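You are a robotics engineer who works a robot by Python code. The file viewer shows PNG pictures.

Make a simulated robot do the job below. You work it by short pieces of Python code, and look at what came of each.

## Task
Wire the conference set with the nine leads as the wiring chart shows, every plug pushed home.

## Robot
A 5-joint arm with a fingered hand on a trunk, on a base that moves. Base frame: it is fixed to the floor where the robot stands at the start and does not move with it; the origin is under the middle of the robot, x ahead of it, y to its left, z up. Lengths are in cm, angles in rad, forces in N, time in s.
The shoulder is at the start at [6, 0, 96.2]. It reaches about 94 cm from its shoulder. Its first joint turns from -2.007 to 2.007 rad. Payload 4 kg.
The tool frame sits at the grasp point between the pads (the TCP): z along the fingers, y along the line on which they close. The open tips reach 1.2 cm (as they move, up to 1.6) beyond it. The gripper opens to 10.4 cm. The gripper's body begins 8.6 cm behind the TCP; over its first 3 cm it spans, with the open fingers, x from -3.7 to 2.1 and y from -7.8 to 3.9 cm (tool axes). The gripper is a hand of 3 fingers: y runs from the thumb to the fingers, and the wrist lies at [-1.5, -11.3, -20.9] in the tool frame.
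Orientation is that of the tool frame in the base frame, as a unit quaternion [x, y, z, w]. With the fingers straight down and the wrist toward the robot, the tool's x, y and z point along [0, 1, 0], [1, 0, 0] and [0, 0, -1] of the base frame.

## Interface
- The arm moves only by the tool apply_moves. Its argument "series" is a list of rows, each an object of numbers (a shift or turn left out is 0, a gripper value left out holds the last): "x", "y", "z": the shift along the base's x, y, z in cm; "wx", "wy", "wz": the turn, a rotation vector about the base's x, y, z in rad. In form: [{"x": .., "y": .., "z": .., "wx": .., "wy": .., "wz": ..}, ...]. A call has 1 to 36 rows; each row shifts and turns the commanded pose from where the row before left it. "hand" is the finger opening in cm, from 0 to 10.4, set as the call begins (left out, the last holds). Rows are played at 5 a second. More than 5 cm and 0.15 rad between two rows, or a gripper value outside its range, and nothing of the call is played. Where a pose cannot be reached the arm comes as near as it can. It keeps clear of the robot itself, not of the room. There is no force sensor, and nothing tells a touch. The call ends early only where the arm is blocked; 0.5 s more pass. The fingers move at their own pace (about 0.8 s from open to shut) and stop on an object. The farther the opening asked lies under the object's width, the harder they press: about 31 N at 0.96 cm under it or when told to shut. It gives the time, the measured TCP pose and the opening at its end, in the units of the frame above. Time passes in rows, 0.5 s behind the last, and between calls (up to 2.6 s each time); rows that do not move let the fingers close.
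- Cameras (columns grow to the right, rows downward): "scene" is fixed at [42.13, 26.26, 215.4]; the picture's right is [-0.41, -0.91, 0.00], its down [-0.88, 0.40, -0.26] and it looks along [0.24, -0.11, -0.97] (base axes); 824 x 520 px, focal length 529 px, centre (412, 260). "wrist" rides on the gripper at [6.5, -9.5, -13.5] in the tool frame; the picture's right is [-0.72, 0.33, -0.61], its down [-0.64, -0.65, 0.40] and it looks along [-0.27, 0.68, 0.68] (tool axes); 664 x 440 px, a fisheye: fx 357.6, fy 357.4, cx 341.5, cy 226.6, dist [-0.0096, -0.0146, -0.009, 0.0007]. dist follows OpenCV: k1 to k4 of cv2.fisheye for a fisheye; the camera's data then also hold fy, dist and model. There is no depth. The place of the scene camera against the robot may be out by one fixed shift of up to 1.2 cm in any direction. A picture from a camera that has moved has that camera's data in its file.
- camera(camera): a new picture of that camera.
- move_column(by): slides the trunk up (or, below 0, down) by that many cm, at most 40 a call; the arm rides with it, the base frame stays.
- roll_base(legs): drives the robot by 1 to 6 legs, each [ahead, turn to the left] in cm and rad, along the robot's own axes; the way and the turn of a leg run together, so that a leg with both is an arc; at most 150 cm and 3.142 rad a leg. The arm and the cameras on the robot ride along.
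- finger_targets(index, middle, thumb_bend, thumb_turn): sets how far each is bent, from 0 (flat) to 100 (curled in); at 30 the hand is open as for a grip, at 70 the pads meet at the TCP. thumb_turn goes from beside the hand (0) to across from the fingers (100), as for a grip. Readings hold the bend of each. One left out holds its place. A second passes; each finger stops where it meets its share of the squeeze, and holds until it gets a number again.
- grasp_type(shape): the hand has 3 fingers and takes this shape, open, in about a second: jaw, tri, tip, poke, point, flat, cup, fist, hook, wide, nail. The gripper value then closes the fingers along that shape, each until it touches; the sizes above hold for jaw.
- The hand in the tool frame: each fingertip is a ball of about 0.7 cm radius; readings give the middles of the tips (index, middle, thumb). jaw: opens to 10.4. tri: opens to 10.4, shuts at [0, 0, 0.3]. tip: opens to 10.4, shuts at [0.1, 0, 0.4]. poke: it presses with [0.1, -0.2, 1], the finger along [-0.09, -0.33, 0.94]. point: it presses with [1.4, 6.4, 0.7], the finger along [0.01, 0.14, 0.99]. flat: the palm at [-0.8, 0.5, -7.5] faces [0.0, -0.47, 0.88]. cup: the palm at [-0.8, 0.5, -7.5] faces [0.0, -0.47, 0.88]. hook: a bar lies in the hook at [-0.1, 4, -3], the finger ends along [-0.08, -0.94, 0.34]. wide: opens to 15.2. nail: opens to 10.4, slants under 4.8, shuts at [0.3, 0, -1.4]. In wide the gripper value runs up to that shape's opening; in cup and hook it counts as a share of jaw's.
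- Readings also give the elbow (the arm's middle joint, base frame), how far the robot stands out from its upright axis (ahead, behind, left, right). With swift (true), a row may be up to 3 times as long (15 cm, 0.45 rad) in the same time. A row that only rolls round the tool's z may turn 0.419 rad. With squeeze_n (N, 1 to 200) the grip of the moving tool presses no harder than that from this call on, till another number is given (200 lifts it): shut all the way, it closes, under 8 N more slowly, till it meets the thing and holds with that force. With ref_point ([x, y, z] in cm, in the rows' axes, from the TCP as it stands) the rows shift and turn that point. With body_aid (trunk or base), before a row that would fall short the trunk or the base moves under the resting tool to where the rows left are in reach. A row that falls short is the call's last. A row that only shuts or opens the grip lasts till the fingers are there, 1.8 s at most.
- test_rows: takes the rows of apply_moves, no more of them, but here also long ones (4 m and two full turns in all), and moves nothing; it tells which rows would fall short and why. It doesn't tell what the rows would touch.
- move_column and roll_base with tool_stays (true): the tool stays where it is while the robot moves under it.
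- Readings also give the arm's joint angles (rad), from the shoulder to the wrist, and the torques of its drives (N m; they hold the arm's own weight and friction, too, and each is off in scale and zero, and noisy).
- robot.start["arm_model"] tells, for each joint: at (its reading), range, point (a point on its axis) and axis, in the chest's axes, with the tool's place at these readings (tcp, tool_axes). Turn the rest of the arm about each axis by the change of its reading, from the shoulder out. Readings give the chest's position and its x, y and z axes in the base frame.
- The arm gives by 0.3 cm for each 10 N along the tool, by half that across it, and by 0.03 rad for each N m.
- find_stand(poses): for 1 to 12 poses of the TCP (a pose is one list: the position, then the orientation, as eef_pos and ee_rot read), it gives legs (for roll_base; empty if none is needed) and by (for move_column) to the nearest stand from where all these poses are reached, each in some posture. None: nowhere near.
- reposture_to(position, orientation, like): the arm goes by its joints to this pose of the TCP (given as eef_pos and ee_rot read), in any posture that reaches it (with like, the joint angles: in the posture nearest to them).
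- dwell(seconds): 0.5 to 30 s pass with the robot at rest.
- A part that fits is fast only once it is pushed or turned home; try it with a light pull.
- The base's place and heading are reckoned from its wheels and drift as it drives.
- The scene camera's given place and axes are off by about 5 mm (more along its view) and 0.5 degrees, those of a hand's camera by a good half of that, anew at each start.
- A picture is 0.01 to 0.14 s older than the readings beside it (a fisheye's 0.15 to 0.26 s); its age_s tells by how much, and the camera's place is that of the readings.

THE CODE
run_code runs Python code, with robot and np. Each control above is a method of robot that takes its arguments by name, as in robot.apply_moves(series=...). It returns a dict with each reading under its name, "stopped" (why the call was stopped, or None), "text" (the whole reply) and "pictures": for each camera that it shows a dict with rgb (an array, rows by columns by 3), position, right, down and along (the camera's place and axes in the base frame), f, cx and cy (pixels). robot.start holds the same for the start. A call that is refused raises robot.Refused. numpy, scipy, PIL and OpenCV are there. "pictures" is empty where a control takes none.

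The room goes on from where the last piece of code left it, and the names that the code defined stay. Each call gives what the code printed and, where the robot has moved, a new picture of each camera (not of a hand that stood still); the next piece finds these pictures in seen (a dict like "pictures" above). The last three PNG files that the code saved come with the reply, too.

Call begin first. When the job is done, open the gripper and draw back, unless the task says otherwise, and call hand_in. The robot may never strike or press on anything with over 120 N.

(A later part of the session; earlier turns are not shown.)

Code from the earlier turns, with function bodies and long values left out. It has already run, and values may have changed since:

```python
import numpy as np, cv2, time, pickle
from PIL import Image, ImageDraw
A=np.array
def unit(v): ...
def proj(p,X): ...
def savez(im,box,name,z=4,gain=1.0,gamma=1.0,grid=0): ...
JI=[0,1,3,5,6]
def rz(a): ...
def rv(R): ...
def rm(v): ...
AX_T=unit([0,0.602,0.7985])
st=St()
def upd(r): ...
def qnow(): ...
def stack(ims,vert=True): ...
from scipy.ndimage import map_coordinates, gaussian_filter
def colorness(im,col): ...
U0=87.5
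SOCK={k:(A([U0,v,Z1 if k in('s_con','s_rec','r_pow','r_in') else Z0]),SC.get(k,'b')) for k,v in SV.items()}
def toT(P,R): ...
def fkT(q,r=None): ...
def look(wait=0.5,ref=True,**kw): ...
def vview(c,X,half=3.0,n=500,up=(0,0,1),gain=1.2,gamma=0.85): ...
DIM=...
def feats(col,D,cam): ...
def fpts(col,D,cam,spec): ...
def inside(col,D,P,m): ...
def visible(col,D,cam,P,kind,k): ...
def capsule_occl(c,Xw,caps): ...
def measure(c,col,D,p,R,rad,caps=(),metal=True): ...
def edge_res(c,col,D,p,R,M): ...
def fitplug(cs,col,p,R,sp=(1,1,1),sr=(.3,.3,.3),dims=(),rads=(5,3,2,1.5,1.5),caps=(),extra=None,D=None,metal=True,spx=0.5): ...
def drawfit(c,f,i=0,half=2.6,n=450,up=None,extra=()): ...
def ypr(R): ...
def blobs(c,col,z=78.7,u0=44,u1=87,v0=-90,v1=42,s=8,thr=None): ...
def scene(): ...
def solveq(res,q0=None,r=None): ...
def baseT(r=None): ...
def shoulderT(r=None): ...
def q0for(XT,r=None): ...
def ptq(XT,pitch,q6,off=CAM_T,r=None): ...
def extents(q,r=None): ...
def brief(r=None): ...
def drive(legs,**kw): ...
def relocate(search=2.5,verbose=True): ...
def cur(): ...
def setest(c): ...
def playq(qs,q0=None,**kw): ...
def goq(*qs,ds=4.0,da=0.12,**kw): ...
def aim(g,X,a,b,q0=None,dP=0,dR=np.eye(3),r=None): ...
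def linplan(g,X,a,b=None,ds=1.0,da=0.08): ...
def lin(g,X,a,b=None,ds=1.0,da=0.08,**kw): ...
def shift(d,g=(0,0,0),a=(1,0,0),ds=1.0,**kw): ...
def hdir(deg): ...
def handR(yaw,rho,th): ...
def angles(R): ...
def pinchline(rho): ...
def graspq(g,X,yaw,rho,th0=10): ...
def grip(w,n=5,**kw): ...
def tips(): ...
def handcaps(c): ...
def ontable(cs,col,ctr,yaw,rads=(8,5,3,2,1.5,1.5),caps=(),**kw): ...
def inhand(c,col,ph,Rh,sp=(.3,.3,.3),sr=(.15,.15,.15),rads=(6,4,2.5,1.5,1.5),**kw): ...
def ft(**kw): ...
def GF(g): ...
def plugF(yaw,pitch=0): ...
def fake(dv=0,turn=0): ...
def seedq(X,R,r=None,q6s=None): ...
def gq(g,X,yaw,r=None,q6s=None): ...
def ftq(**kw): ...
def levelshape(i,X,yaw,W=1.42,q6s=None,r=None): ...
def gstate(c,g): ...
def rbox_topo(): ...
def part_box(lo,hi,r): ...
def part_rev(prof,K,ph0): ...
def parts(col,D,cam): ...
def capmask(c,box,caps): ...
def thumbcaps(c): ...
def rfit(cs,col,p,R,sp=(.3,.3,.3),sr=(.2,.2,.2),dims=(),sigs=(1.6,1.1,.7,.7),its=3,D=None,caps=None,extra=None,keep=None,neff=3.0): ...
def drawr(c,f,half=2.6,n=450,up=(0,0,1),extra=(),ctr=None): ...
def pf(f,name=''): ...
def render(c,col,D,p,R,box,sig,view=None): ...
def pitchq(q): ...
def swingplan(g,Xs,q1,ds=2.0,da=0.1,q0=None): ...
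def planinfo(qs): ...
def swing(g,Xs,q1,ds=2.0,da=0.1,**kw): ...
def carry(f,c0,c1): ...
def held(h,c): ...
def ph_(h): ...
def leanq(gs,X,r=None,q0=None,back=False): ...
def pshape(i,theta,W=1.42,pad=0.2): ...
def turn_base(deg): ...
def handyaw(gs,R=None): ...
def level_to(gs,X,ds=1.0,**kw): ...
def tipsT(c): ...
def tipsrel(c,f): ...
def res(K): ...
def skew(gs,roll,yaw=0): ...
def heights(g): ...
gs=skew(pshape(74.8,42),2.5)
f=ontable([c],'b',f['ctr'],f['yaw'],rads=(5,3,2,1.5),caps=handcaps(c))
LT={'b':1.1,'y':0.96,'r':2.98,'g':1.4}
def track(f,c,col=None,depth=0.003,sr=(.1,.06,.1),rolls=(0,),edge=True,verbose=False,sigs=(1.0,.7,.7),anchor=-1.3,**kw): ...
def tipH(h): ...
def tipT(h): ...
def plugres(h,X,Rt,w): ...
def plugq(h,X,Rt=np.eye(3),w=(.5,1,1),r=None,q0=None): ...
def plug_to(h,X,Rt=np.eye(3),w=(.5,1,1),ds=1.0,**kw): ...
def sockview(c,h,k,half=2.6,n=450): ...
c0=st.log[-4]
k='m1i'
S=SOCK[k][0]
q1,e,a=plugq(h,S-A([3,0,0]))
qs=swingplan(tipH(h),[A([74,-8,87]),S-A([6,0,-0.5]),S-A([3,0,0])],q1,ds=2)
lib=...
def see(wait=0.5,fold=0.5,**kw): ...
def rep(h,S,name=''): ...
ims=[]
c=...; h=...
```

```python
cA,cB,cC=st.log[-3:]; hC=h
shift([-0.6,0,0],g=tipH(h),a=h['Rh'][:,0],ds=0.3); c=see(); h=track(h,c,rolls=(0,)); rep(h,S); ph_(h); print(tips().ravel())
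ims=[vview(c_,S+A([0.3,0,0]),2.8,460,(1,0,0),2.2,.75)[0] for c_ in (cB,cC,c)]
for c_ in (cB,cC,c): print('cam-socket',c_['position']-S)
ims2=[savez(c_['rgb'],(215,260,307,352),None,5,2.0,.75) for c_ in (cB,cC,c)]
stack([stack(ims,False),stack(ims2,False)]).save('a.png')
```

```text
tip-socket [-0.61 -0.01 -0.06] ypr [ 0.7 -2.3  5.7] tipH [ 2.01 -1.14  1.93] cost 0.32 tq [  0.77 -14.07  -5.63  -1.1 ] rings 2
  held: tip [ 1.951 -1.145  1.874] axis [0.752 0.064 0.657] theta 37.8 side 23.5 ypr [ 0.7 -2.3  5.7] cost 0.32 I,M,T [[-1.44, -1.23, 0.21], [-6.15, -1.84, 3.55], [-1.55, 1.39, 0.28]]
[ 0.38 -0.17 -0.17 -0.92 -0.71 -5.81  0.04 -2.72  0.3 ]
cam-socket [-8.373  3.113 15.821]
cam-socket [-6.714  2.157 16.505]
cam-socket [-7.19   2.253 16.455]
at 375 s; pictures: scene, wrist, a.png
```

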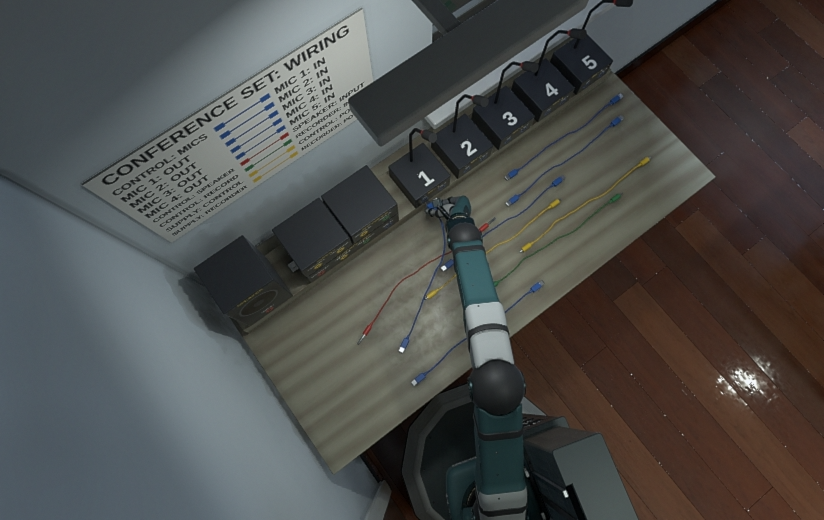

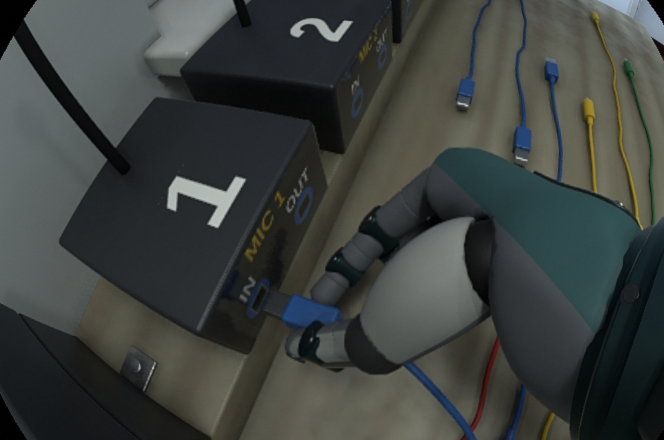

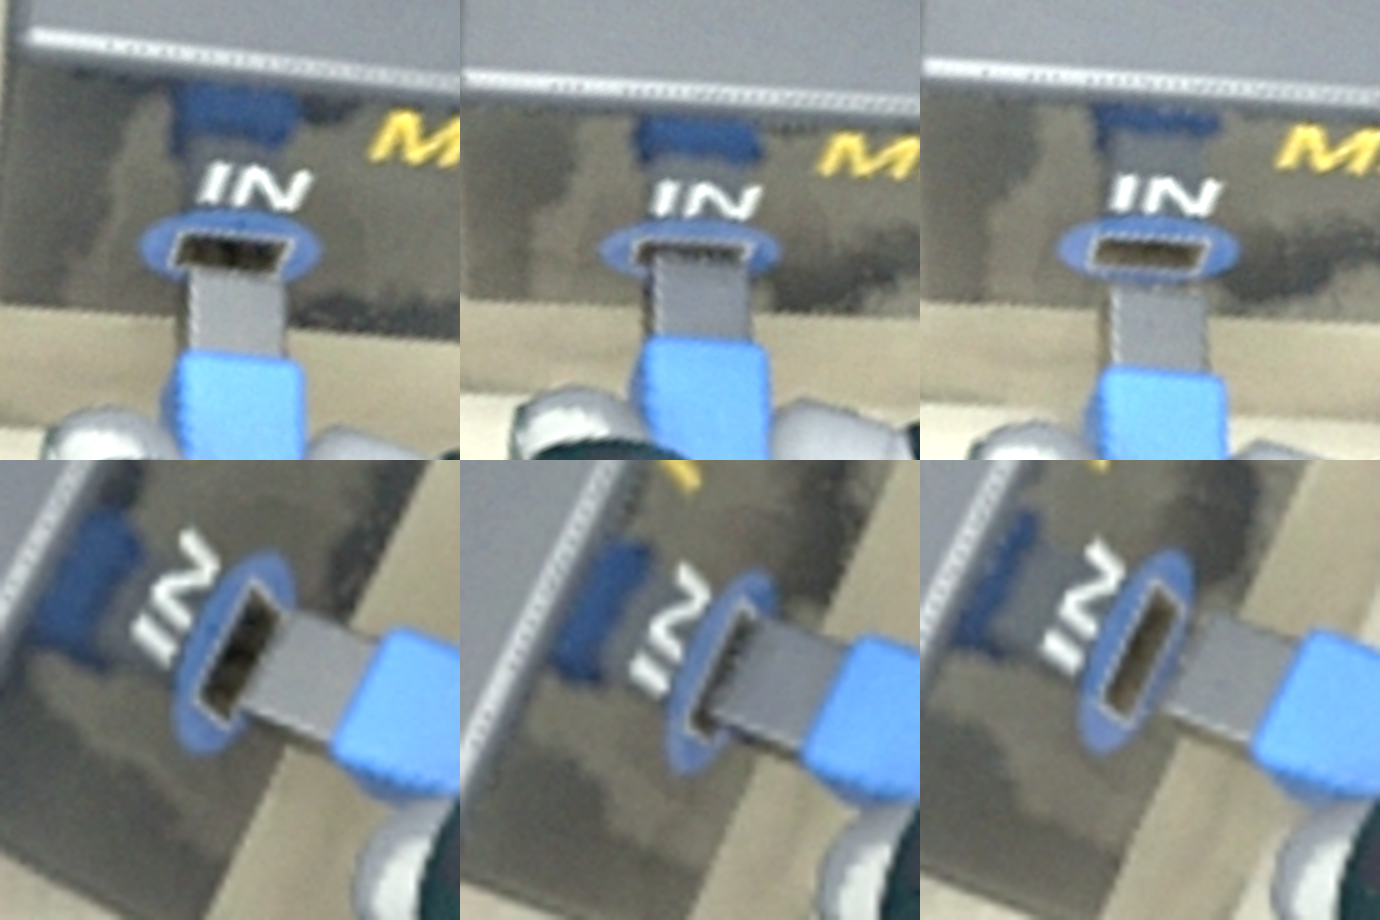

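```python
def mirror(X,um=U0): X=A(X,float).copy(); X[...,0]=2*um-X[...,0]; return X
def mirror_depth(h,um=U0,verbose=True):
    c=h['c']; D=h['D']; col=h['col']; p,R=h['p'],h['R']; w=unit(p-c['position'])
    top_=D['ht'] if col=='b' else D['rp']
    es=np.arange(-1.6,1.61,0.04); ys=np.linspace(-.35,.35,7) if col=='b' else np.linspace(-.08,.08,3)
    X=p+es[:,None,None]*w+R[:,2]*top_+ys[None,:,None]*R[:,1]
    uv=proj(c,mirror(X,um)).astype(np.float32); V=cv2.remap(c['rgb'].astype(np.float32),uv[...,0],uv[...,1],cv2.INTER_LINEAR)
    return es,colorness(V,col).mean(1)
hB=track(hC,cB); hA=track(hB,cA)
for h_ in (hB,hC,h):
    es,pr_=mirror_depth(h_); print(np.round(es[::4],2)); print(np.round(pr_[::4]))
ims=[]
for h_ in (hB,hC,h):
    c_=h_['c']; I,pr=vview(c_,S+A([0.3,0,0]),2.2,460,(1,0,0),2.2,.75); d=ImageDraw.Draw(I); w=unit(h_['p']-c_['position'])
    for e,colr in ((0,(255,0,0)),(0.5,(0,255,0))):
        X=h_['p']+e*w+A([[0,-.57,.46],[0,.57,.46],[0,.57,-.46],[0,.72,-.61],[0,.72,.61],[0,-.72,.61],[0,-.72,-.61]])@h_['R'].T
        d.line([tuple(a) for a in pr(mirror(X))],fill=colr)
    ims.append(I)
stack(ims,False).save('a.png')
```

```text
[-1.6  -1.44 -1.28 -1.12 -0.96 -0.8  -0.64 -0.48 -0.32 -0.16  0.    0.16  0.32  0.48  0.64  0.8   0.96  1.12  1.28  1.44  1.6 ]
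[ 6.  6.  5.  6.  5.  5.  6. 11. 21. 24. 23. 19. 13.  7.  5.  4.  4.  4.  4. 15. 34.]
[-1.6  -1.44 -1.28 -1.12 -0.96 -0.8  -0.64 -0.48 -0.32 -0.16  0.    0.16  0.32  0.48  0.64  0.8   0.96  1.12  1.28  1.44  1.6 ]
[ 5.  6.  5.  5.  6.  5.  6.  9. 19. 27. 26. 21. 13.  6.  5.  5.  4.  4.  5. 15. 28.]
[-1.6  -1.44 -1.28 -1.12 -0.96 -0.8  -0.64 -0.48 -0.32 -0.16  0.    0.16  0.32  0.48  0.64  0.8   0.96  1.12  1.28  1.44  1.6 ]
[ 5.  6.  6.  6.  7.  6.  5.  5.  6. 10. 17. 20. 14.  8.  5.  5.  5.  5.  4.  4.  4.]
at 375 s; pictures: a.png
```

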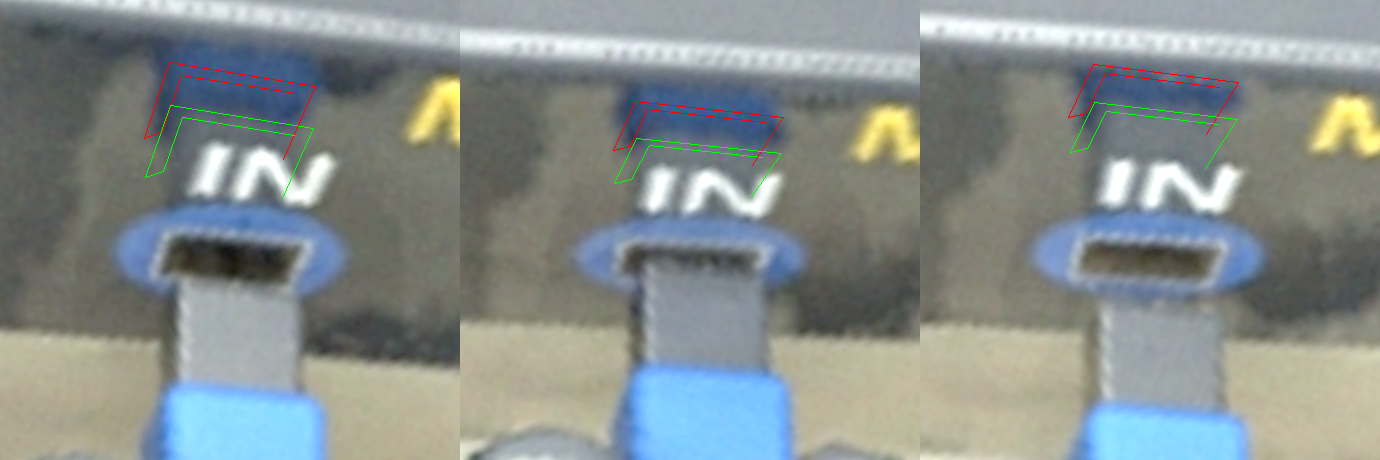

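```python
lib = r'''
UM=U0+0.02
def mirror(X,um=None): X=A(X,float).copy(); X[...,0]=2*(UM if um is None else um)-X[...,0]; return X
def mirror_depth(h,verbose=False,span=0.9):
    """shift along the sight line that puts the mirrored metal/body junction where it is seen"""
    c=h['c']; D=h['D']; col=h['col']; p,R=h['p'],h['R']; w=unit(p-c['position'])
    up=unit(A([0,0,1.])-R[:,0]*R[2,0]) if col!='b' else R[:,2]
    if col!='b': up=unit(-w+R[:,0]*(w@R[:,0]))
    lat=np.cross(up,R[:,0]); top_=D['ht'] if col=='b' else D['rp']
    es=np.arange(-1.5,1.51,0.03); ys=np.linspace(-.35,.35,9) if col=='b' else np.linspace(-.06,.06,3)
    X=p+es[:,None,None]*w+up*top_+ys[None,:,None]*lat
    uv=proj(c,mirror(X)).astype(np.float32); V=cv2.remap(c['rgb'].astype(np.float32),uv[...,0],uv[...,1],cv2.INTER_LINEAR)
    C=gaussian_filter(colorness(V,col).mean(1),1.0); g=np.r_[np.zeros(6),C[:-12]-C[12:],np.zeros(6)]; g[np.abs(es)>span]=0
    k=g.argmax(); hi=C[max(0,k-14):k].max(); lo=C[k:k+16].min(); m=(hi+lo)/2
    j=max(0,k-14)+C[max(0,k-14):k].argmax()
    while j<len(C)-1 and C[j]>m: j+=1
    e=np.interp(m,[C[j],C[j-1]],[es[j],es[j-1]])
    if verbose: print('   mirror e %.2f contrast %.0f'%(e,hi-lo),np.round(C[::5]).astype(int))
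    return e,hi-lo
def deepen(h,e):
    c=h['c']; g=dict(h); g['p']=h['p']+e*unit(h['p']-c['position']); return held(g,c)
def remeasure(h,c=None,verbose=True,rolls=(0,),**kw):
    h=track(h,c or h['c'],rolls=rolls,anchor=0,**kw) if c is not None else h
    e,con=mirror_depth(h,verbose)
    if con>=7: h=track(deepen(h,e),h['c'],edge=False,anchor=0,sigs=(.7,.7),**kw)
    h['e']=e; h['con']=con; return h
'''
open('lib27.py','w').write(lib); exec(lib)
LT['b']=1.16
for h_ in (hB,hC,h): rep(remeasure(h_),S)
h=remeasure(h); ph_(h)
plug_to(h,S+A([-0.35,0,0]),ds=0.4); c=see(); h=remeasure(h,c); rep(h,S)
sockview(c,h,k,2.2,600).save('a.png')
```

```text
mirror e 0.33 contrast 20 [ 5  6  5  6  5  5  6 11 20 24 24 21 16  9  5  5  4  4  4  4 15]
 tip-socket [-0.27  0.02 -0.05] ypr [2.6 7.8 3.2] tipH [ 2.11 -1.08  2.12] cost 0.34 tq [  0.77 -14.07  -5.63  -1.1 ] rings 3
   mirror e 0.31 contrast 22 [ 5  5  5  5  6  5  6  8 17 26 27 23 17  9  5  5  5  4  4  5 14]
 tip-socket [-0.04 -0.07 -0.3 ] ypr [ 1.7 -1.   5.4] tipH [ 1.89 -1.01  2.18] cost 0.29 tq [  0.77 -14.07  -5.63  -1.1 ] rings 1
   mirror e 0.41 contrast 15 [ 5  6  6  6  7  6  5  5  5  8 15 20 17 11  6  5  5  5  5  4  4]
 tip-socket [-0.41 -0.05 -0.45] ypr [ 1.2 -2.5  6.3] tipH [ 1.94 -0.96  2.32] cost 0.32 tq [  0.77 -14.07  -5.63  -1.1 ] rings 2
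   mirror e 0.41 contrast 15 [ 5  6  6  6  7  6  5  5  5  8 15 20 17 11  6  5  5  5  5  4  4]
  held: tip [ 1.831 -0.965  2.224] axis [0.747 0.057 0.662] theta 38.1 side 24.3 ypr [ 1.2 -2.5  6.3] cost 0.32 I,M,T [[-1.6, -1.12, 0.58], [-6.34, -1.66, 3.9], [-1.69, 1.5, 0.63]]
   mirror e -0.12 contrast 14 [ 6  7  6  6  5  5  8 14 19 13  7  5  5  5  5  4  4  4  4 13 32]
 tip-socket [-0.31  0.01  0.23] ypr [2.4 6.9 3.9] tipH [ 2.09 -1.08  2.15] cost 0.36 tq [  0.87 -13.96  -5.65  -1.14] rings 2
at 377 s; pictures: scene, wrist, a.png
```

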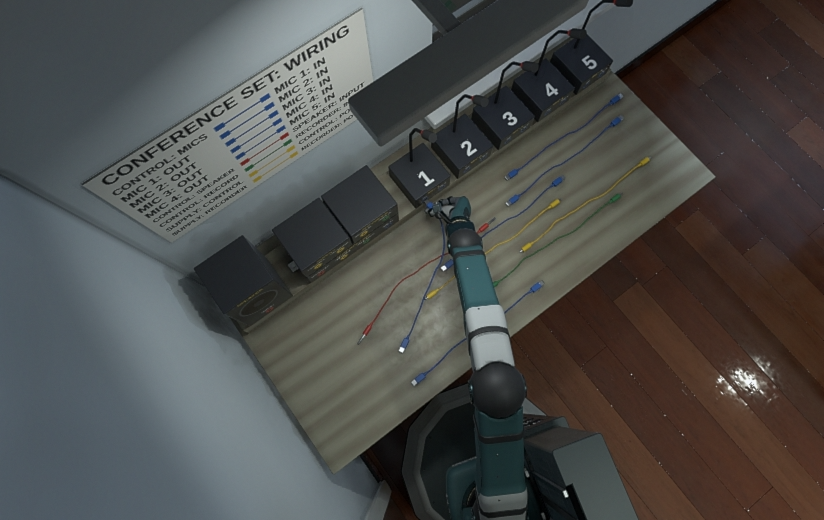

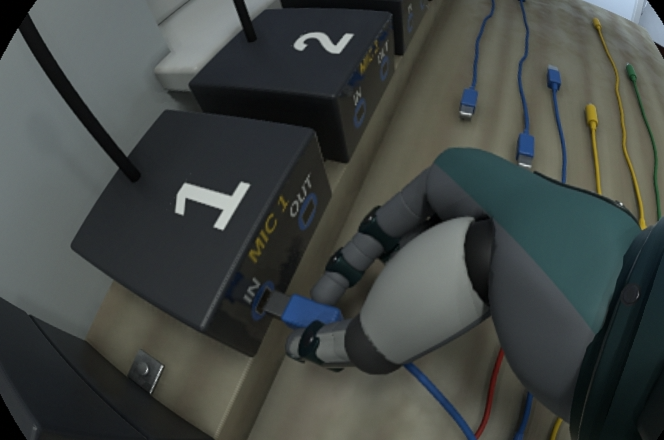

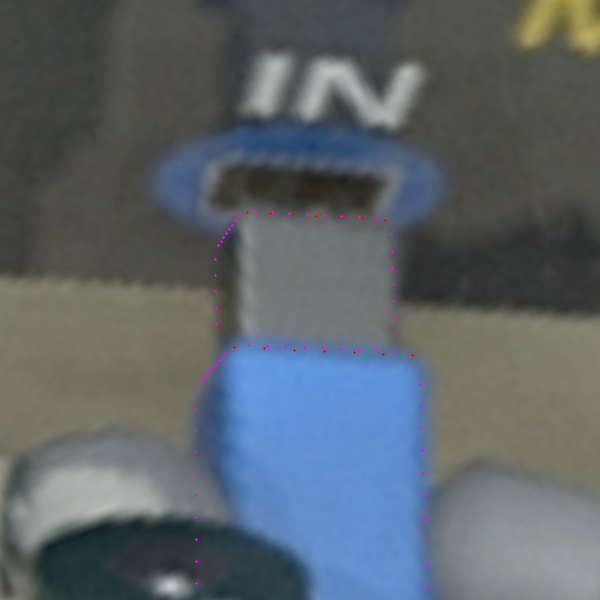

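```python
def setaxis(h,Rh):
    g=dict(h); g['R']=h['c']['R']@Rh; return held(g,h['c'])
hm=dict(h); hm['R']=h['R']@rm([0,np.radians(6.5),0]); hm=held(hm,c); hm=track(hm,c,edge=False,anchor=0,sr=(.02,.002,.05)); rep(hm,S); h=hm
ims=[]
shift([0.25,0,-(tipT(h)-S)[2]*0.6],g=tipH(h),a=h['Rh'][:,0],ds=0.3); c=see(); h=track(h,c,edge=False,anchor=0,sr=(.02,.002,.05)); rep(h,S); ims.append(sockview(c,h,k,2.2,460))
for i in range(2):
    shift([0.2,0,0],g=tipH(h),a=h['Rh'][:,0],ds=0.3); c=see(); h=track(h,c,edge=False,anchor=0,sr=(.02,.002,.05)); rep(h,S); ims.append(sockview(c,h,k,2.2,460))
stack(ims,False).save('a.png')
```

```text
tip-socket [-0.34 -0.02  0.09] ypr [1.2 0.4 4.3] tipH [ 1.99 -1.01  2.23] cost 0.37 tq [  0.87 -13.96  -5.65  -1.14] rings 2
 tip-socket [-0.11 -0.01 -0.02] ypr [1.1 0.3 4.4] tipH [ 1.98 -1.01  2.22] cost 0.38 tq [  0.88 -14.04  -5.53  -1.16] rings 2
 tip-socket [0.07 0.03 0.04] ypr [1.2 0.5 4.1] tipH [ 1.96 -1.01  2.21] cost 0.36 tq [  0.68 -13.95  -5.61  -1.19] rings 2
 tip-socket [0.12 0.06 0.03] ypr [1.5 0.5 3.7] tipH [ 1.92 -1.01  2.2 ] cost 0.34 tq [ -0.11 -14.31  -5.97  -1.43] rings 2
at 380 s; pictures: scene, wrist, a.png
```

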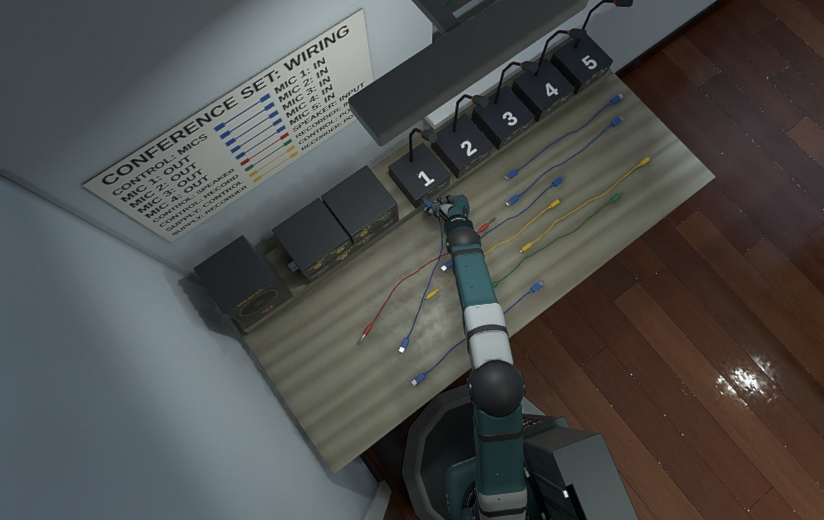

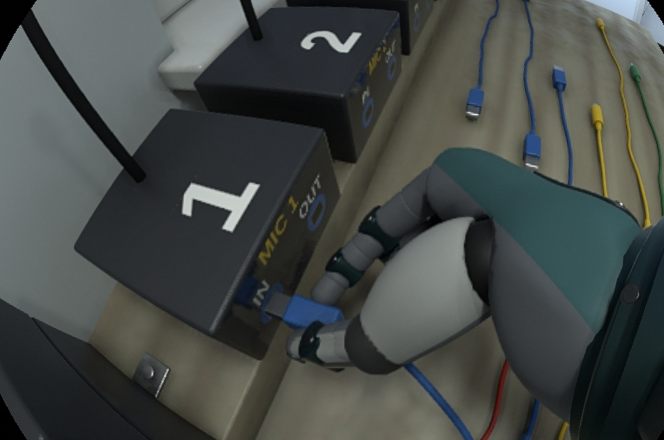

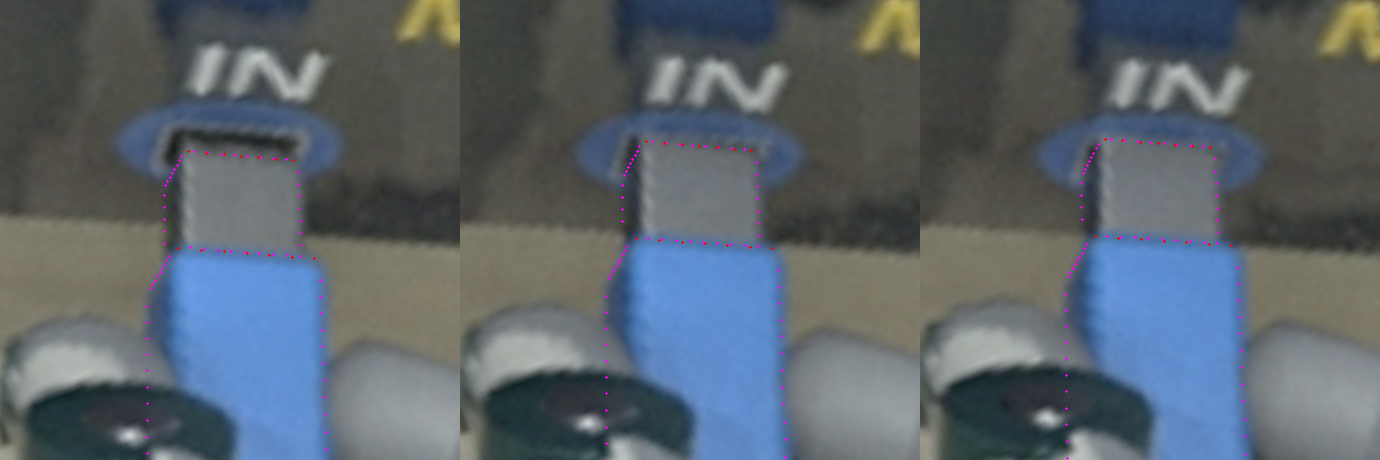

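```python
lib = r'''
def rel(ds,h,wait=0,**kw):
    """relative moves of the held plug's tip (list of shifts), heading kept"""
    q=qnow(); P,R=fkT(q); g=tipH(h); a=h['Rh'][:,0]; X=P+R@g; b=R@a; qs=[]
    for d in ds:
        X=X+A(d,float); q,e=aim(g,X,a,b,q); qs+=[q]*(1+wait)
    return playq(qs,**kw)
'''
open('lib28.py','w').write(lib); exec(lib)
ims=[]
def chk(name=''):
    global c,h
    c=see(); h=track(h,c,edge=False,anchor=0,sr=(.03,.002,.05)); rep(h,S,name); ims.append(sockview(c,h,k,2.2,350))
rel([[0.15,0,0]],h); chk('push')
rel([[0,-.12,0],[0,.12,0]],h,wait=1); chk('right')
rel([[0,0,-.14],[0,0,.14]],h,wait=1); chk('down')
rel([[0,0,.14],[0,0,-.14]],h,wait=1); chk('up')
stack(ims,False).save('a.png')
```

```text
push tip-socket [0.14 0.06 0.03] ypr [1.7 0.5 2.5] tipH [ 1.86 -1.    2.17] cost 0.29 tq [ -1.38 -14.19  -6.27  -1.61] rings 2
right tip-socket [ 0.19  0.03 -0.07] ypr [2.1 0.5 1.5] tipH [ 1.82 -1.01  2.16] cost 0.31 tq [ -1.85 -14.26  -6.4   -1.69] rings 2
down tip-socket [ 0.21  0.04 -0.04] ypr [2.2 0.5 0.1] tipH [ 1.81 -1.02  2.16] cost 0.33 tq [ -1.18 -14.02  -6.18  -1.51] rings 3
up tip-socket [ 0.24  0.04 -0.07] ypr [2.4 0.4 0.1] tipH [ 1.81 -1.02  2.16] cost 0.33 tq [ -1.1  -14.07  -6.21  -1.54] rings 3
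at 385 s; pictures: scene, wrist, a.png
```

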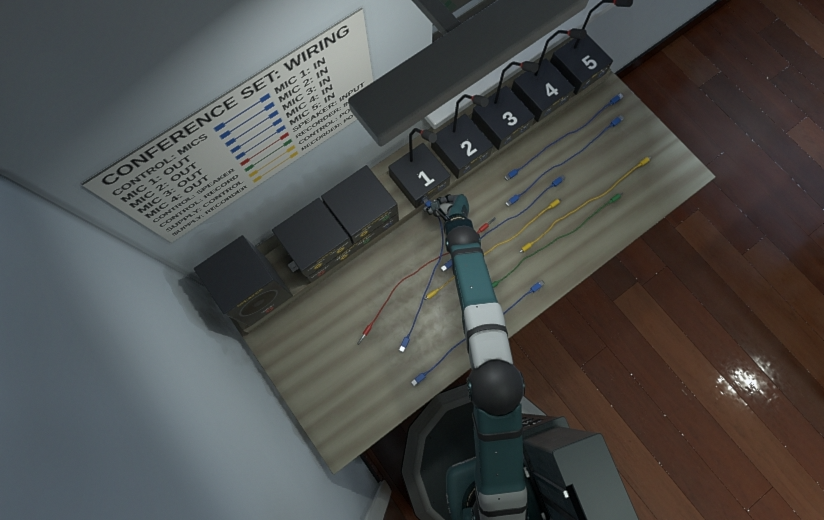

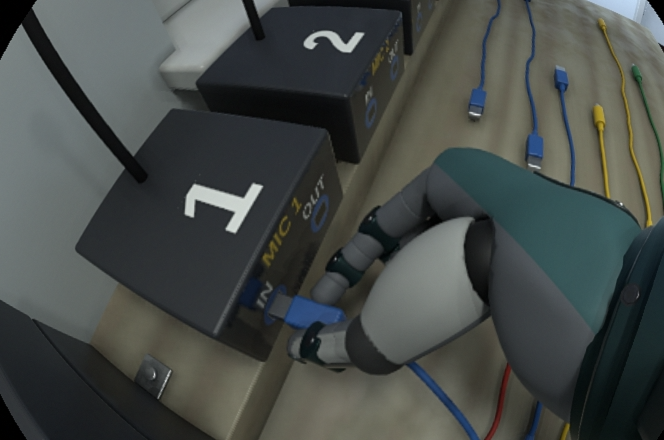

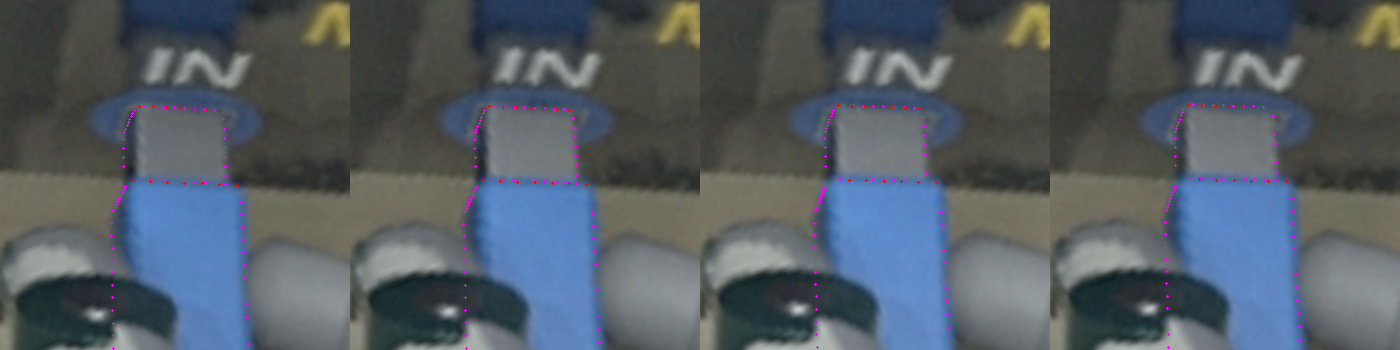

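```python
h2=remeasure(track(h,c,edge=False,anchor=0,sr=(.05,.1,.05))); rep(h2,S); ph_(h2); print(tips().ravel())
ims=[]
for i in range(4):
    rel([[0.1,0,0],[0.1,0,0]],h); chk('push'); print(mirror_depth(h),tips()[[0,2]].ravel())
    if tq()[0]<-3.5: break
stack(ims,False).save('a.png')
```

```text
mirror e -0.10 contrast 24 [ 4  4  6 12 23 27 27 27 24 18  9  4  3  3  4 12 25 24 11  5  5]
 tip-socket [ 0.15  0.02 -0.15] ypr [ 0.7 -7.4  0.3] tipH [ 1.69 -0.99  2.15] cost 0.31 tq [ -1.1  -14.07  -6.21  -1.54] rings 3
  held: tip [ 1.601 -1.004  2.047] axis [0.651 0.113 0.751] theta 45.4 side 20.5 ypr [ 0.7 -7.4  0.3] cost 0.31 I,M,T [[-1.34, -1.22, 0.17], [-6.49, -2.07, 2.75], [-1.5, 1.38, 0.4]]
[ 0.38 -0.17 -0.17 -0.92 -0.71 -5.81  0.04 -2.72  0.3 ]
push tip-socket [ 0.3   0.08 -0.04] ypr [2.8 0.4 0.1] tipH [ 1.8  -1.04  2.16] cost 0.43 tq [ -1.41 -14.05  -6.32  -1.66] rings 2
(np.float64(-0.008803990689140161), np.float64(25.04344421901637)) [ 0.38 -0.17 -0.17 -0.08 -2.7   0.41]
push tip-socket [ 0.41  0.06 -0.07] ypr [ 2.3  0.4 -0.5] tipH [ 1.75 -1.    2.13] cost 0.49 tq [ -1.8  -14.08  -6.41  -1.7 ] rings 1
(np.float64(-0.150372597078339), np.float64(24.575854170166615)) [ 0.38 -0.17 -0.17 -0.08 -2.7   0.41]
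push tip-socket [ 0.6   0.07 -0.14] ypr [ 3.4  0.4 -1.2] tipH [ 1.65 -1.03  2.1 ] cost 0.52 tq [ -1.09 -14.43  -6.37  -1.67] rings 3
(np.float64(-0.2728930125512015), np.float64(26.843019658087094)) [ 0.38 -0.17 -0.17 -0.08 -2.7   0.41]
push tip-socket [ 0.65  0.05 -0.19] ypr [ 3.5  0.4 -1.5] tipH [ 1.53 -1.02  2.05] cost 0.48 tq [ -1.81 -14.36  -6.63  -1.64] rings 2
(np.float64(-0.35090153433737664), np.float64(25.028510255572705)) [ 0.38 -0.17 -0.17 -0.08 -2.7   0.41]
at 390 s; pictures: scene, wrist, a.png
```

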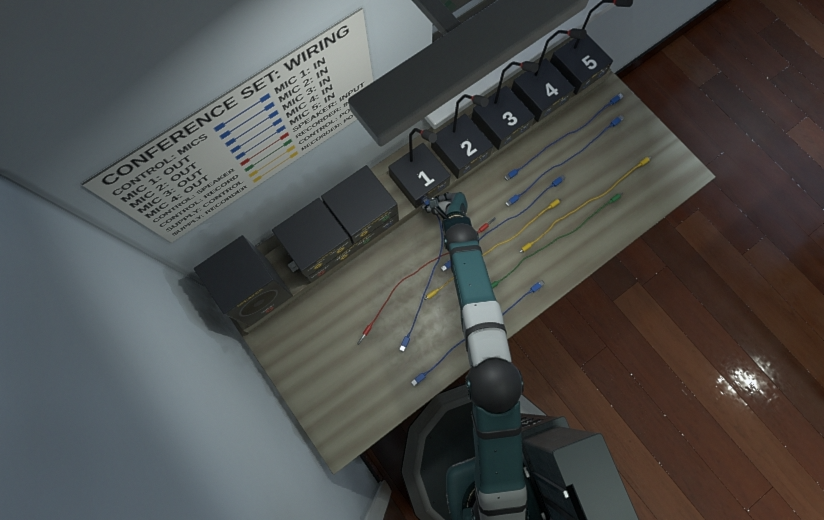

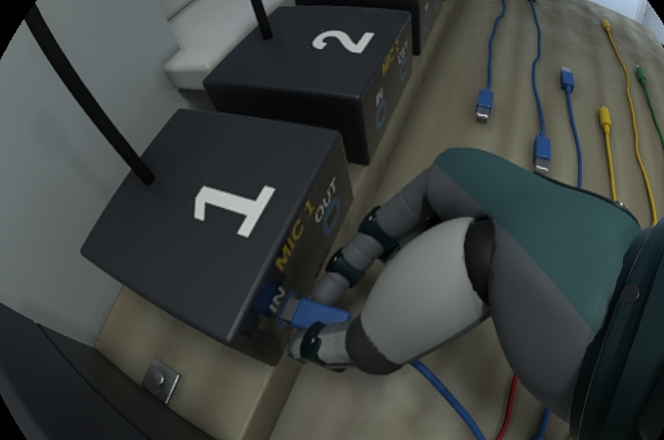

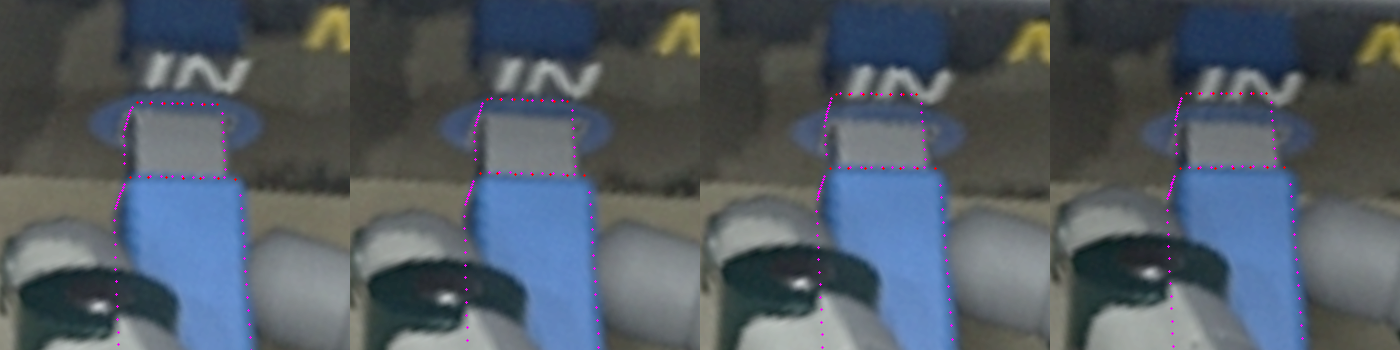

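```python
lib = r'''
def seated(c,k,gap0=0.4,caps=None,search=0.7):
    """gap between a plug's body and the panel, for a plug that sits on the socket's axis"""
    S,col=SOCK[k]; D=dict(DIM[col]); w=unit(S-c['position'])
    gs_=np.arange(-0.35,3.2 if col=='r' else 1.7,0.02); ys=np.linspace(-.4,.4,9) if col=='b' else np.linspace(-.1,.1,3)
    if col=='b': up=A([0,0,1.]); r=D['hb']-0.04; back=0.04
    else: up=unit(-w+A([w[0],0,0])); r=D['rb']-0.02; back=0.02
    lat=np.cross(up,[1.,0,0]); X=S+up*r-A([1.,0,0])*(gs_[:,None,None]+back)+ys[None,:,None]*lat
    uv=proj(c,X).astype(np.float32); V=cv2.remap(c['rgb'].astype(np.float32),uv[...,0],uv[...,1],cv2.INTER_LINEAR)
    C=gaussian_filter(colorness(V,col).mean(1),0.7); g=np.r_[np.zeros(4),C[8:]-C[:-8],np.zeros(4)]
    g[np.abs(gs_-gap0)>search]=0; j=g.argmax(); lo,hi=C[max(j-7,0)],C[min(j+7,len(C)-1)]
    seg=slice(max(j-7,0),j+8); return float(np.interp((lo+hi)/2,np.maximum.accumulate(C[seg]),gs_[seg])),hi-lo
def seatview(c,k,half=2.2,n=350):
    S=SOCK[k][0]; return vview(c,S-A([.8,0,0]),half,n,(1,0,0),1.5,.75)[0]
'''
open('lib29.py','w').write(lib); exec(lib)
for c_ in st.log[-6:]: print(seated(c_,k,0.7))
ims=[]
upd(robot.apply_moves(series=[dict(x=0)],squeeze_n=18)); ft(thumb_bend=66); c=see(); print(seated(c,k,0.5),tq()); ims.append(seatview(c,k))
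for i in range(3):
    rel([[0.1,0,0],[0.1,0,0]],h); c=see(); print(seated(c,k,0.3),tq(),tips()[[0,2]].ravel()); ims.append(seatview(c,k))
    if tq()[0]<-5: break
stack(ims,False).save('a.png')
```

```text
(0.9242482400260166, np.float64(68.21604956501584))
(0.9032753748998207, np.float64(65.87856837945309))
(0.853131641094374, np.float64(67.28201974791507))
(0.8067843705279986, np.float64(64.56925157678802))
(0.6069513625751548, np.float64(63.27513533883567))
(0.5858458577888386, np.float64(58.07390747763295))
{'thumb_bend': 66} -> [73.0, 100.0, 68.0, 100.0] [[0.46, 0.19, 0.05], [-0.92, -0.71, -5.81], [-0.3, -2.21, 0.39]]
(0.6477151445378577, np.float64(55.37305271511276)) [  2.46 -15.44  -8.66  -2.76   0.46]
(0.6227810326984181, np.float64(55.859426070788786)) [  0.34 -15.94  -9.21  -3.36   0.53] [ 0.86  0.11  0.05 -0.12 -2.14  0.37]
(0.6159869153747285, np.float64(56.03597963582401)) [ -1.13 -15.88  -9.7   -3.61   0.56] [ 1.01  0.15 -0.1  -0.12 -2.14  0.37]
(0.598274442857732, np.float64(55.886825825267195)) [ -2.26 -15.47  -9.67  -3.77   0.57] [ 1.01  0.15 -0.1  -0.14 -1.95  0.41]
at 396 s; pictures: scene, wrist, a.png
```

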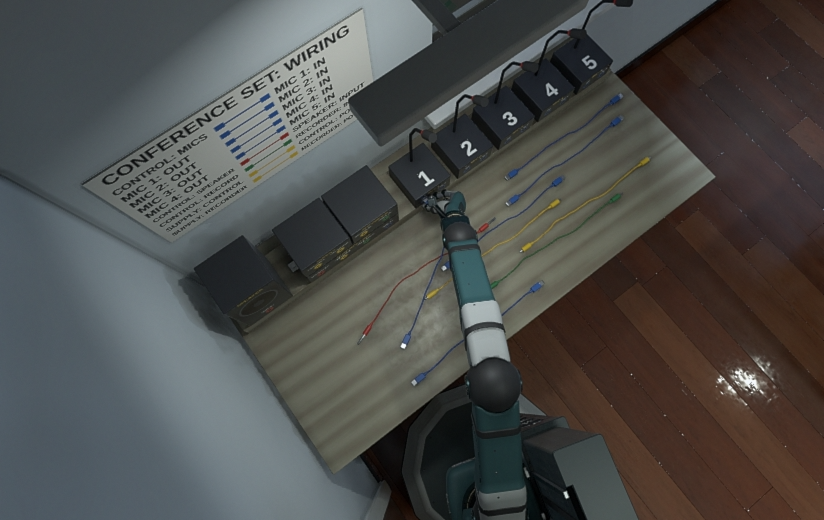

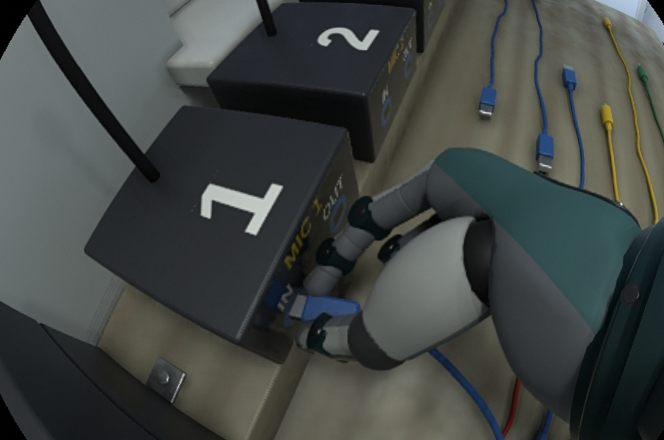

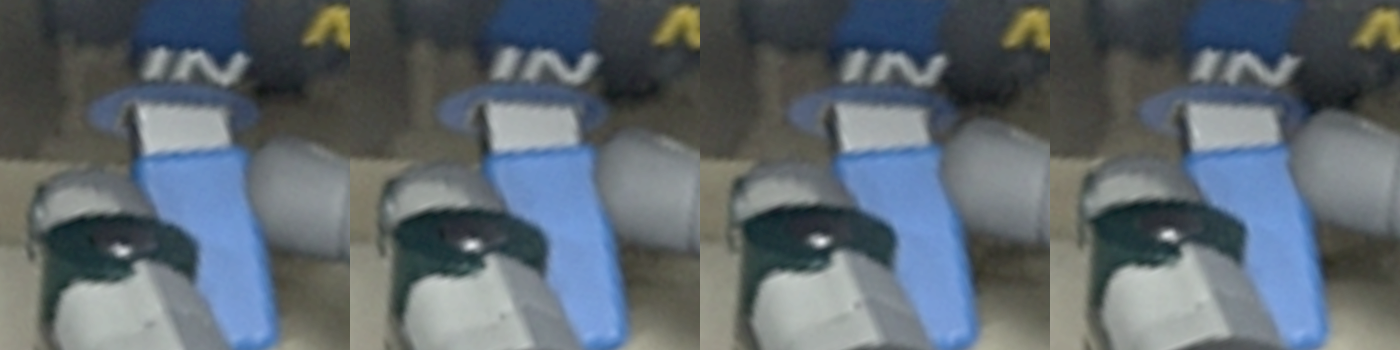

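```python
ims=[]
ft(thumb_bend=48); c=see(); print(seated(c,k,0.6),tq()); ims.append(seatview(c,k,3,460))
P,R=cur(); print('tips-S',tipsT(c)[[0,2]]-S)
shift([-1.5,-0.5,0],g=gs['g'],a=gs['z'],ds=0.5); c=see(); print(seated(c,k,0.6),tq()); ims.append(seatview(c,k,3,460)); print('tips-S',tipsT(c)[[0,2]]-S)
shift([-2.0,0,0],g=gs['g'],a=gs['z'],ds=0.5); c=see(verbose=True); print(seated(c,k,0.6),tq()); ims.append(seatview(c,k,3,460)); print('tips-S',tipsT(c)[[0,2]]-S)
stack(ims,False).save('a.png')
```

```text
{'thumb_bend': 48} -> [74.0, 100.0, 49.0, 100.0] [[0.39, -0.11, -0.19], [-0.92, -0.71, -5.81], [-0.06, -4.13, 0.34]]
(0.571292422909419, np.float64(62.656432854800386)) [ -2.04 -14.91  -6.95  -1.67   0.22]
tips-S [[-0.761 -1.072  0.375]
 [-1.296  2.757  0.885]]
(0.5561223640181259, np.float64(68.906858625694)) [  0.78 -14.    -5.63  -1.12   0.15]
tips-S [[-2.285 -1.819  0.473]
 [-2.551  1.837  0.945]]
rings ['m1i', 'm1o', 'm2i'] dP [-0.086 -0.039 -0.04 ] dR(mrad) [ 0.6  0.1 -2.5] rms px 0.06
(0.5461384684300182, np.float64(65.65914382842155)) [  0.82 -13.42  -5.51  -1.1    0.13]
tips-S [[-4.249 -1.852  0.501]
 [-4.472  1.808  0.961]]
at 401 s; pictures: scene, wrist, a.png
```

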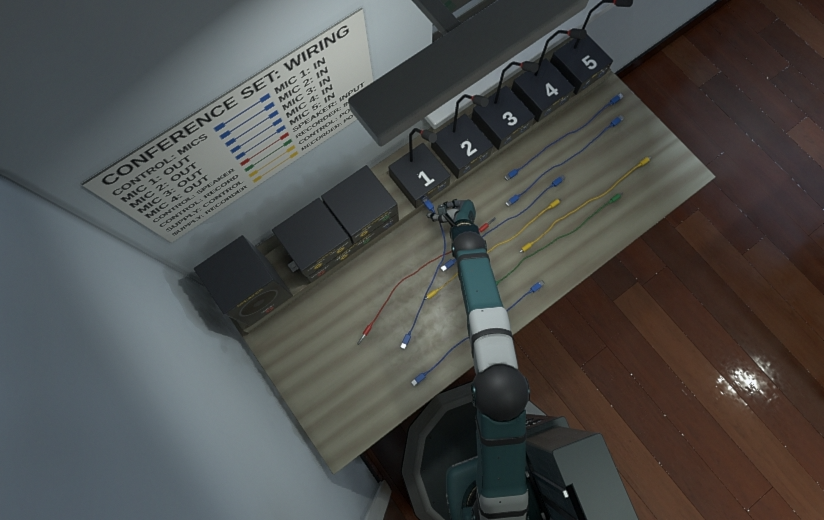

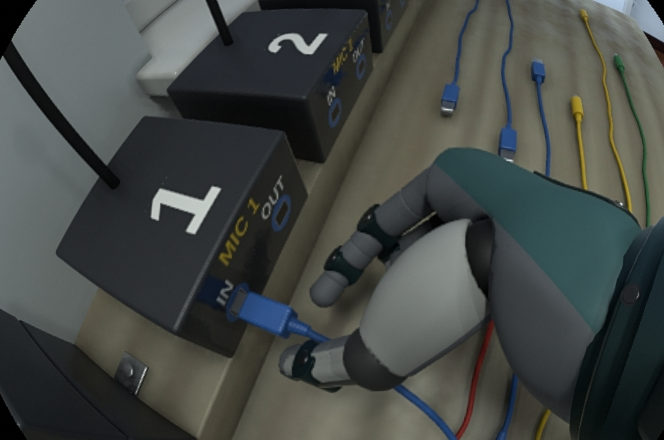

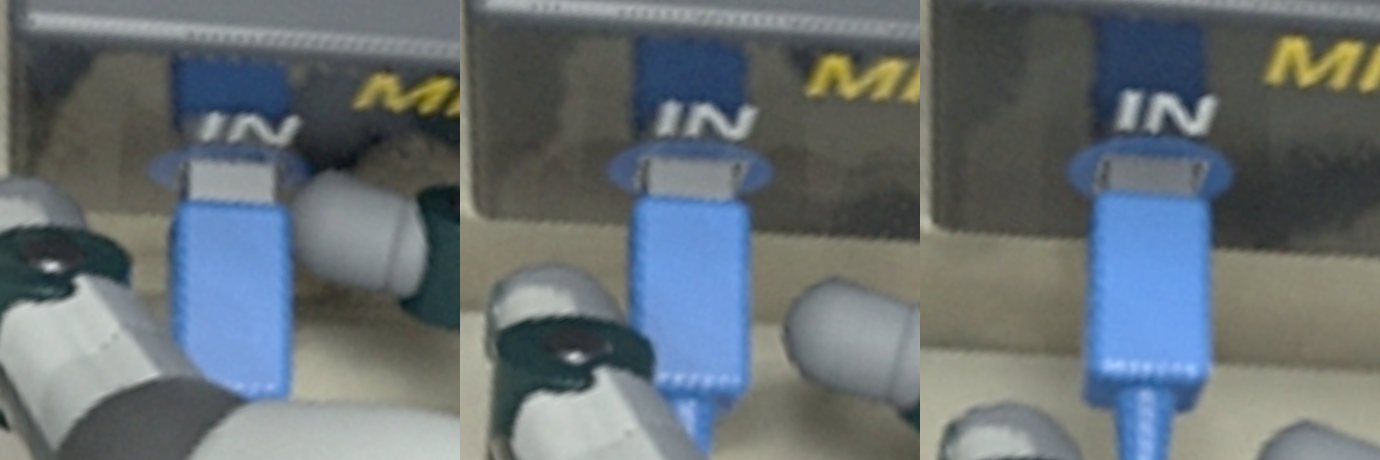

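```python
lib = r'''
def jac_u(g):
    q=qnow(); J=[]
    for j in JI:
        d=np.zeros(7); d[j]=1e-4; a,b=fkT(q+d),fkT(q); J.append(((a[0]+a[1]@g)-(b[0]+b[1]@g))/1e-4/100)
    return A(J)
def force(t0,g):
    """force of the hand on the room (N, table axes) from the change of the drive torques"""
    J=jac_u(g)[:4]; return np.linalg.solve(J.T@J+1e-4*np.eye(3),J.T@(tq()-t0)[:4])
def frame_to(gs,X,Rt=np.eye(3),w=(.5,.3,1),ds=1.0,via=(),**kw):
    """put the grip frame's point at X, its axes as near to those of a plug pose Rt as the arm can"""
    P,R=cur(); q=qnow(); Pf,Rf=fkT(q); dP=P-Pf; dR=R@Rf.T; Rh=GF(gs)*A([1,-1,-1]); w=A(w)*20
    q1,e=solveq(lambda q,P,Q:np.r_[10*(P+dP+dR@Q@gs['g']-X),w*rv(Rt.T@dR@Q@Rh)],q)
    return swing(gs['g'],list(via)+[X],q1,ds=ds,da=0.08,**kw)
def relg(ds,gs,wait=0,**kw):
    q=qnow(); P,R=fkT(q); g=gs['g']; a=gs['d']; X=P+R@g; b=R@a; qs=[]
    for d in ds:
        X=X+A(d,float); q,e=aim(g,X,a,b,q); qs+=[q]*(1+wait)
    return playq(qs,**kw)
'''
open('lib30.py','w').write(lib); exec(lib)
gp=pshape(74.8,42,W=0.6,pad=0.1); print(gp)
gap=0.55; X=S-A([gap+2.58+0.8,0,0])
frame_to(gp,X+A([0,-0.15,0]),squeeze_n=5); c=see(); print('tips-S',tipsT(c)[[0,2]]-S,ypr(c['R']@GF(gp)*A([1,-1,-1]))); ims=[seatview(c,k,3,350)]
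ft(thumb_bend=gp['tb']); c=see(); print('tips-S',tipsT(c)[[0,2]]-S,seated(c,k,0.6)); t0=tq(); ims.append(seatview(c,k,3,350))
for i in range(6):
    relg([[0.12,0.15*(i==0),0],[0.12,0,0]],gp); c=see(); F=force(t0,gp['g']); gap=seated(c,k,gap,search=0.6)[0]; print('gap %.2f'%gap,'F',F,'tips-S',np.round(tipsT(c)[[0,2]]-S,2).tolist()); ims.append(seatview(c,k,3,350))
    if F[0]>16: break
stack([stack(ims[:4],False),stack(ims[4:],False)]).save('a.png')
```

```text
{'d': array([0.643, 0.049, 0.764]), 'y': array([ 0.302,  0.901, -0.311]), 'z': array([-0.704,  0.431,  0.565]), 'g': array([ 0.257, -1.183,  0.004]), 'i': 74.8, 'tb': 60.73035459103633, 'theta': 42, 'side': np.float64(17.08485907974055)}
tips-S [[-3.969 -1.14  -0.118]
 [-3.921  2.382  0.66 ]] [-0.937 -5.333 -2.973]
{'thumb_bend': 60.73035459103633} -> [74.0, 100.0, 58.0, 100.0] [[0.47, -0.2, -0.2], [-0.92, -0.71, -5.81], [-0.01, -2.24, 0.33]]
tips-S [[-3.977 -1.143 -0.107]
 [-3.906  1.     0.032]] (0.5651679984436129, np.float64(70.21483551575346))
gap 0.58 F [2.74  0.264 0.582] tips-S [[-3.73, -0.99, -0.27], [-3.82, 1.03, 0.02]]
gap 0.50 F [6.869 0.442 0.435] tips-S [[-3.65, -0.96, -0.1], [-3.77, 1.24, 0.02]]
gap 0.52 F [ 6.468 -0.391  0.045] tips-S [[-3.35, -0.86, -0.13], [-3.58, 1.3, -0.1]]
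gap 0.53 F [9.577 0.199 0.343] tips-S [[-3.25, -0.88, 0.03], [-3.57, 1.5, -0.01]]
gap 0.52 F [ 2.104 -0.236  0.283] tips-S [[-2.83, -0.96, -0.11], [-3.03, 1.63, 0.13]]
gap 0.51 F [1.911 0.208 0.577] tips-S [[-2.54, -1.18, -0.13], [-2.52, 1.45, 0.17]]
at 412 s; pictures: scene, wrist, a.png
```

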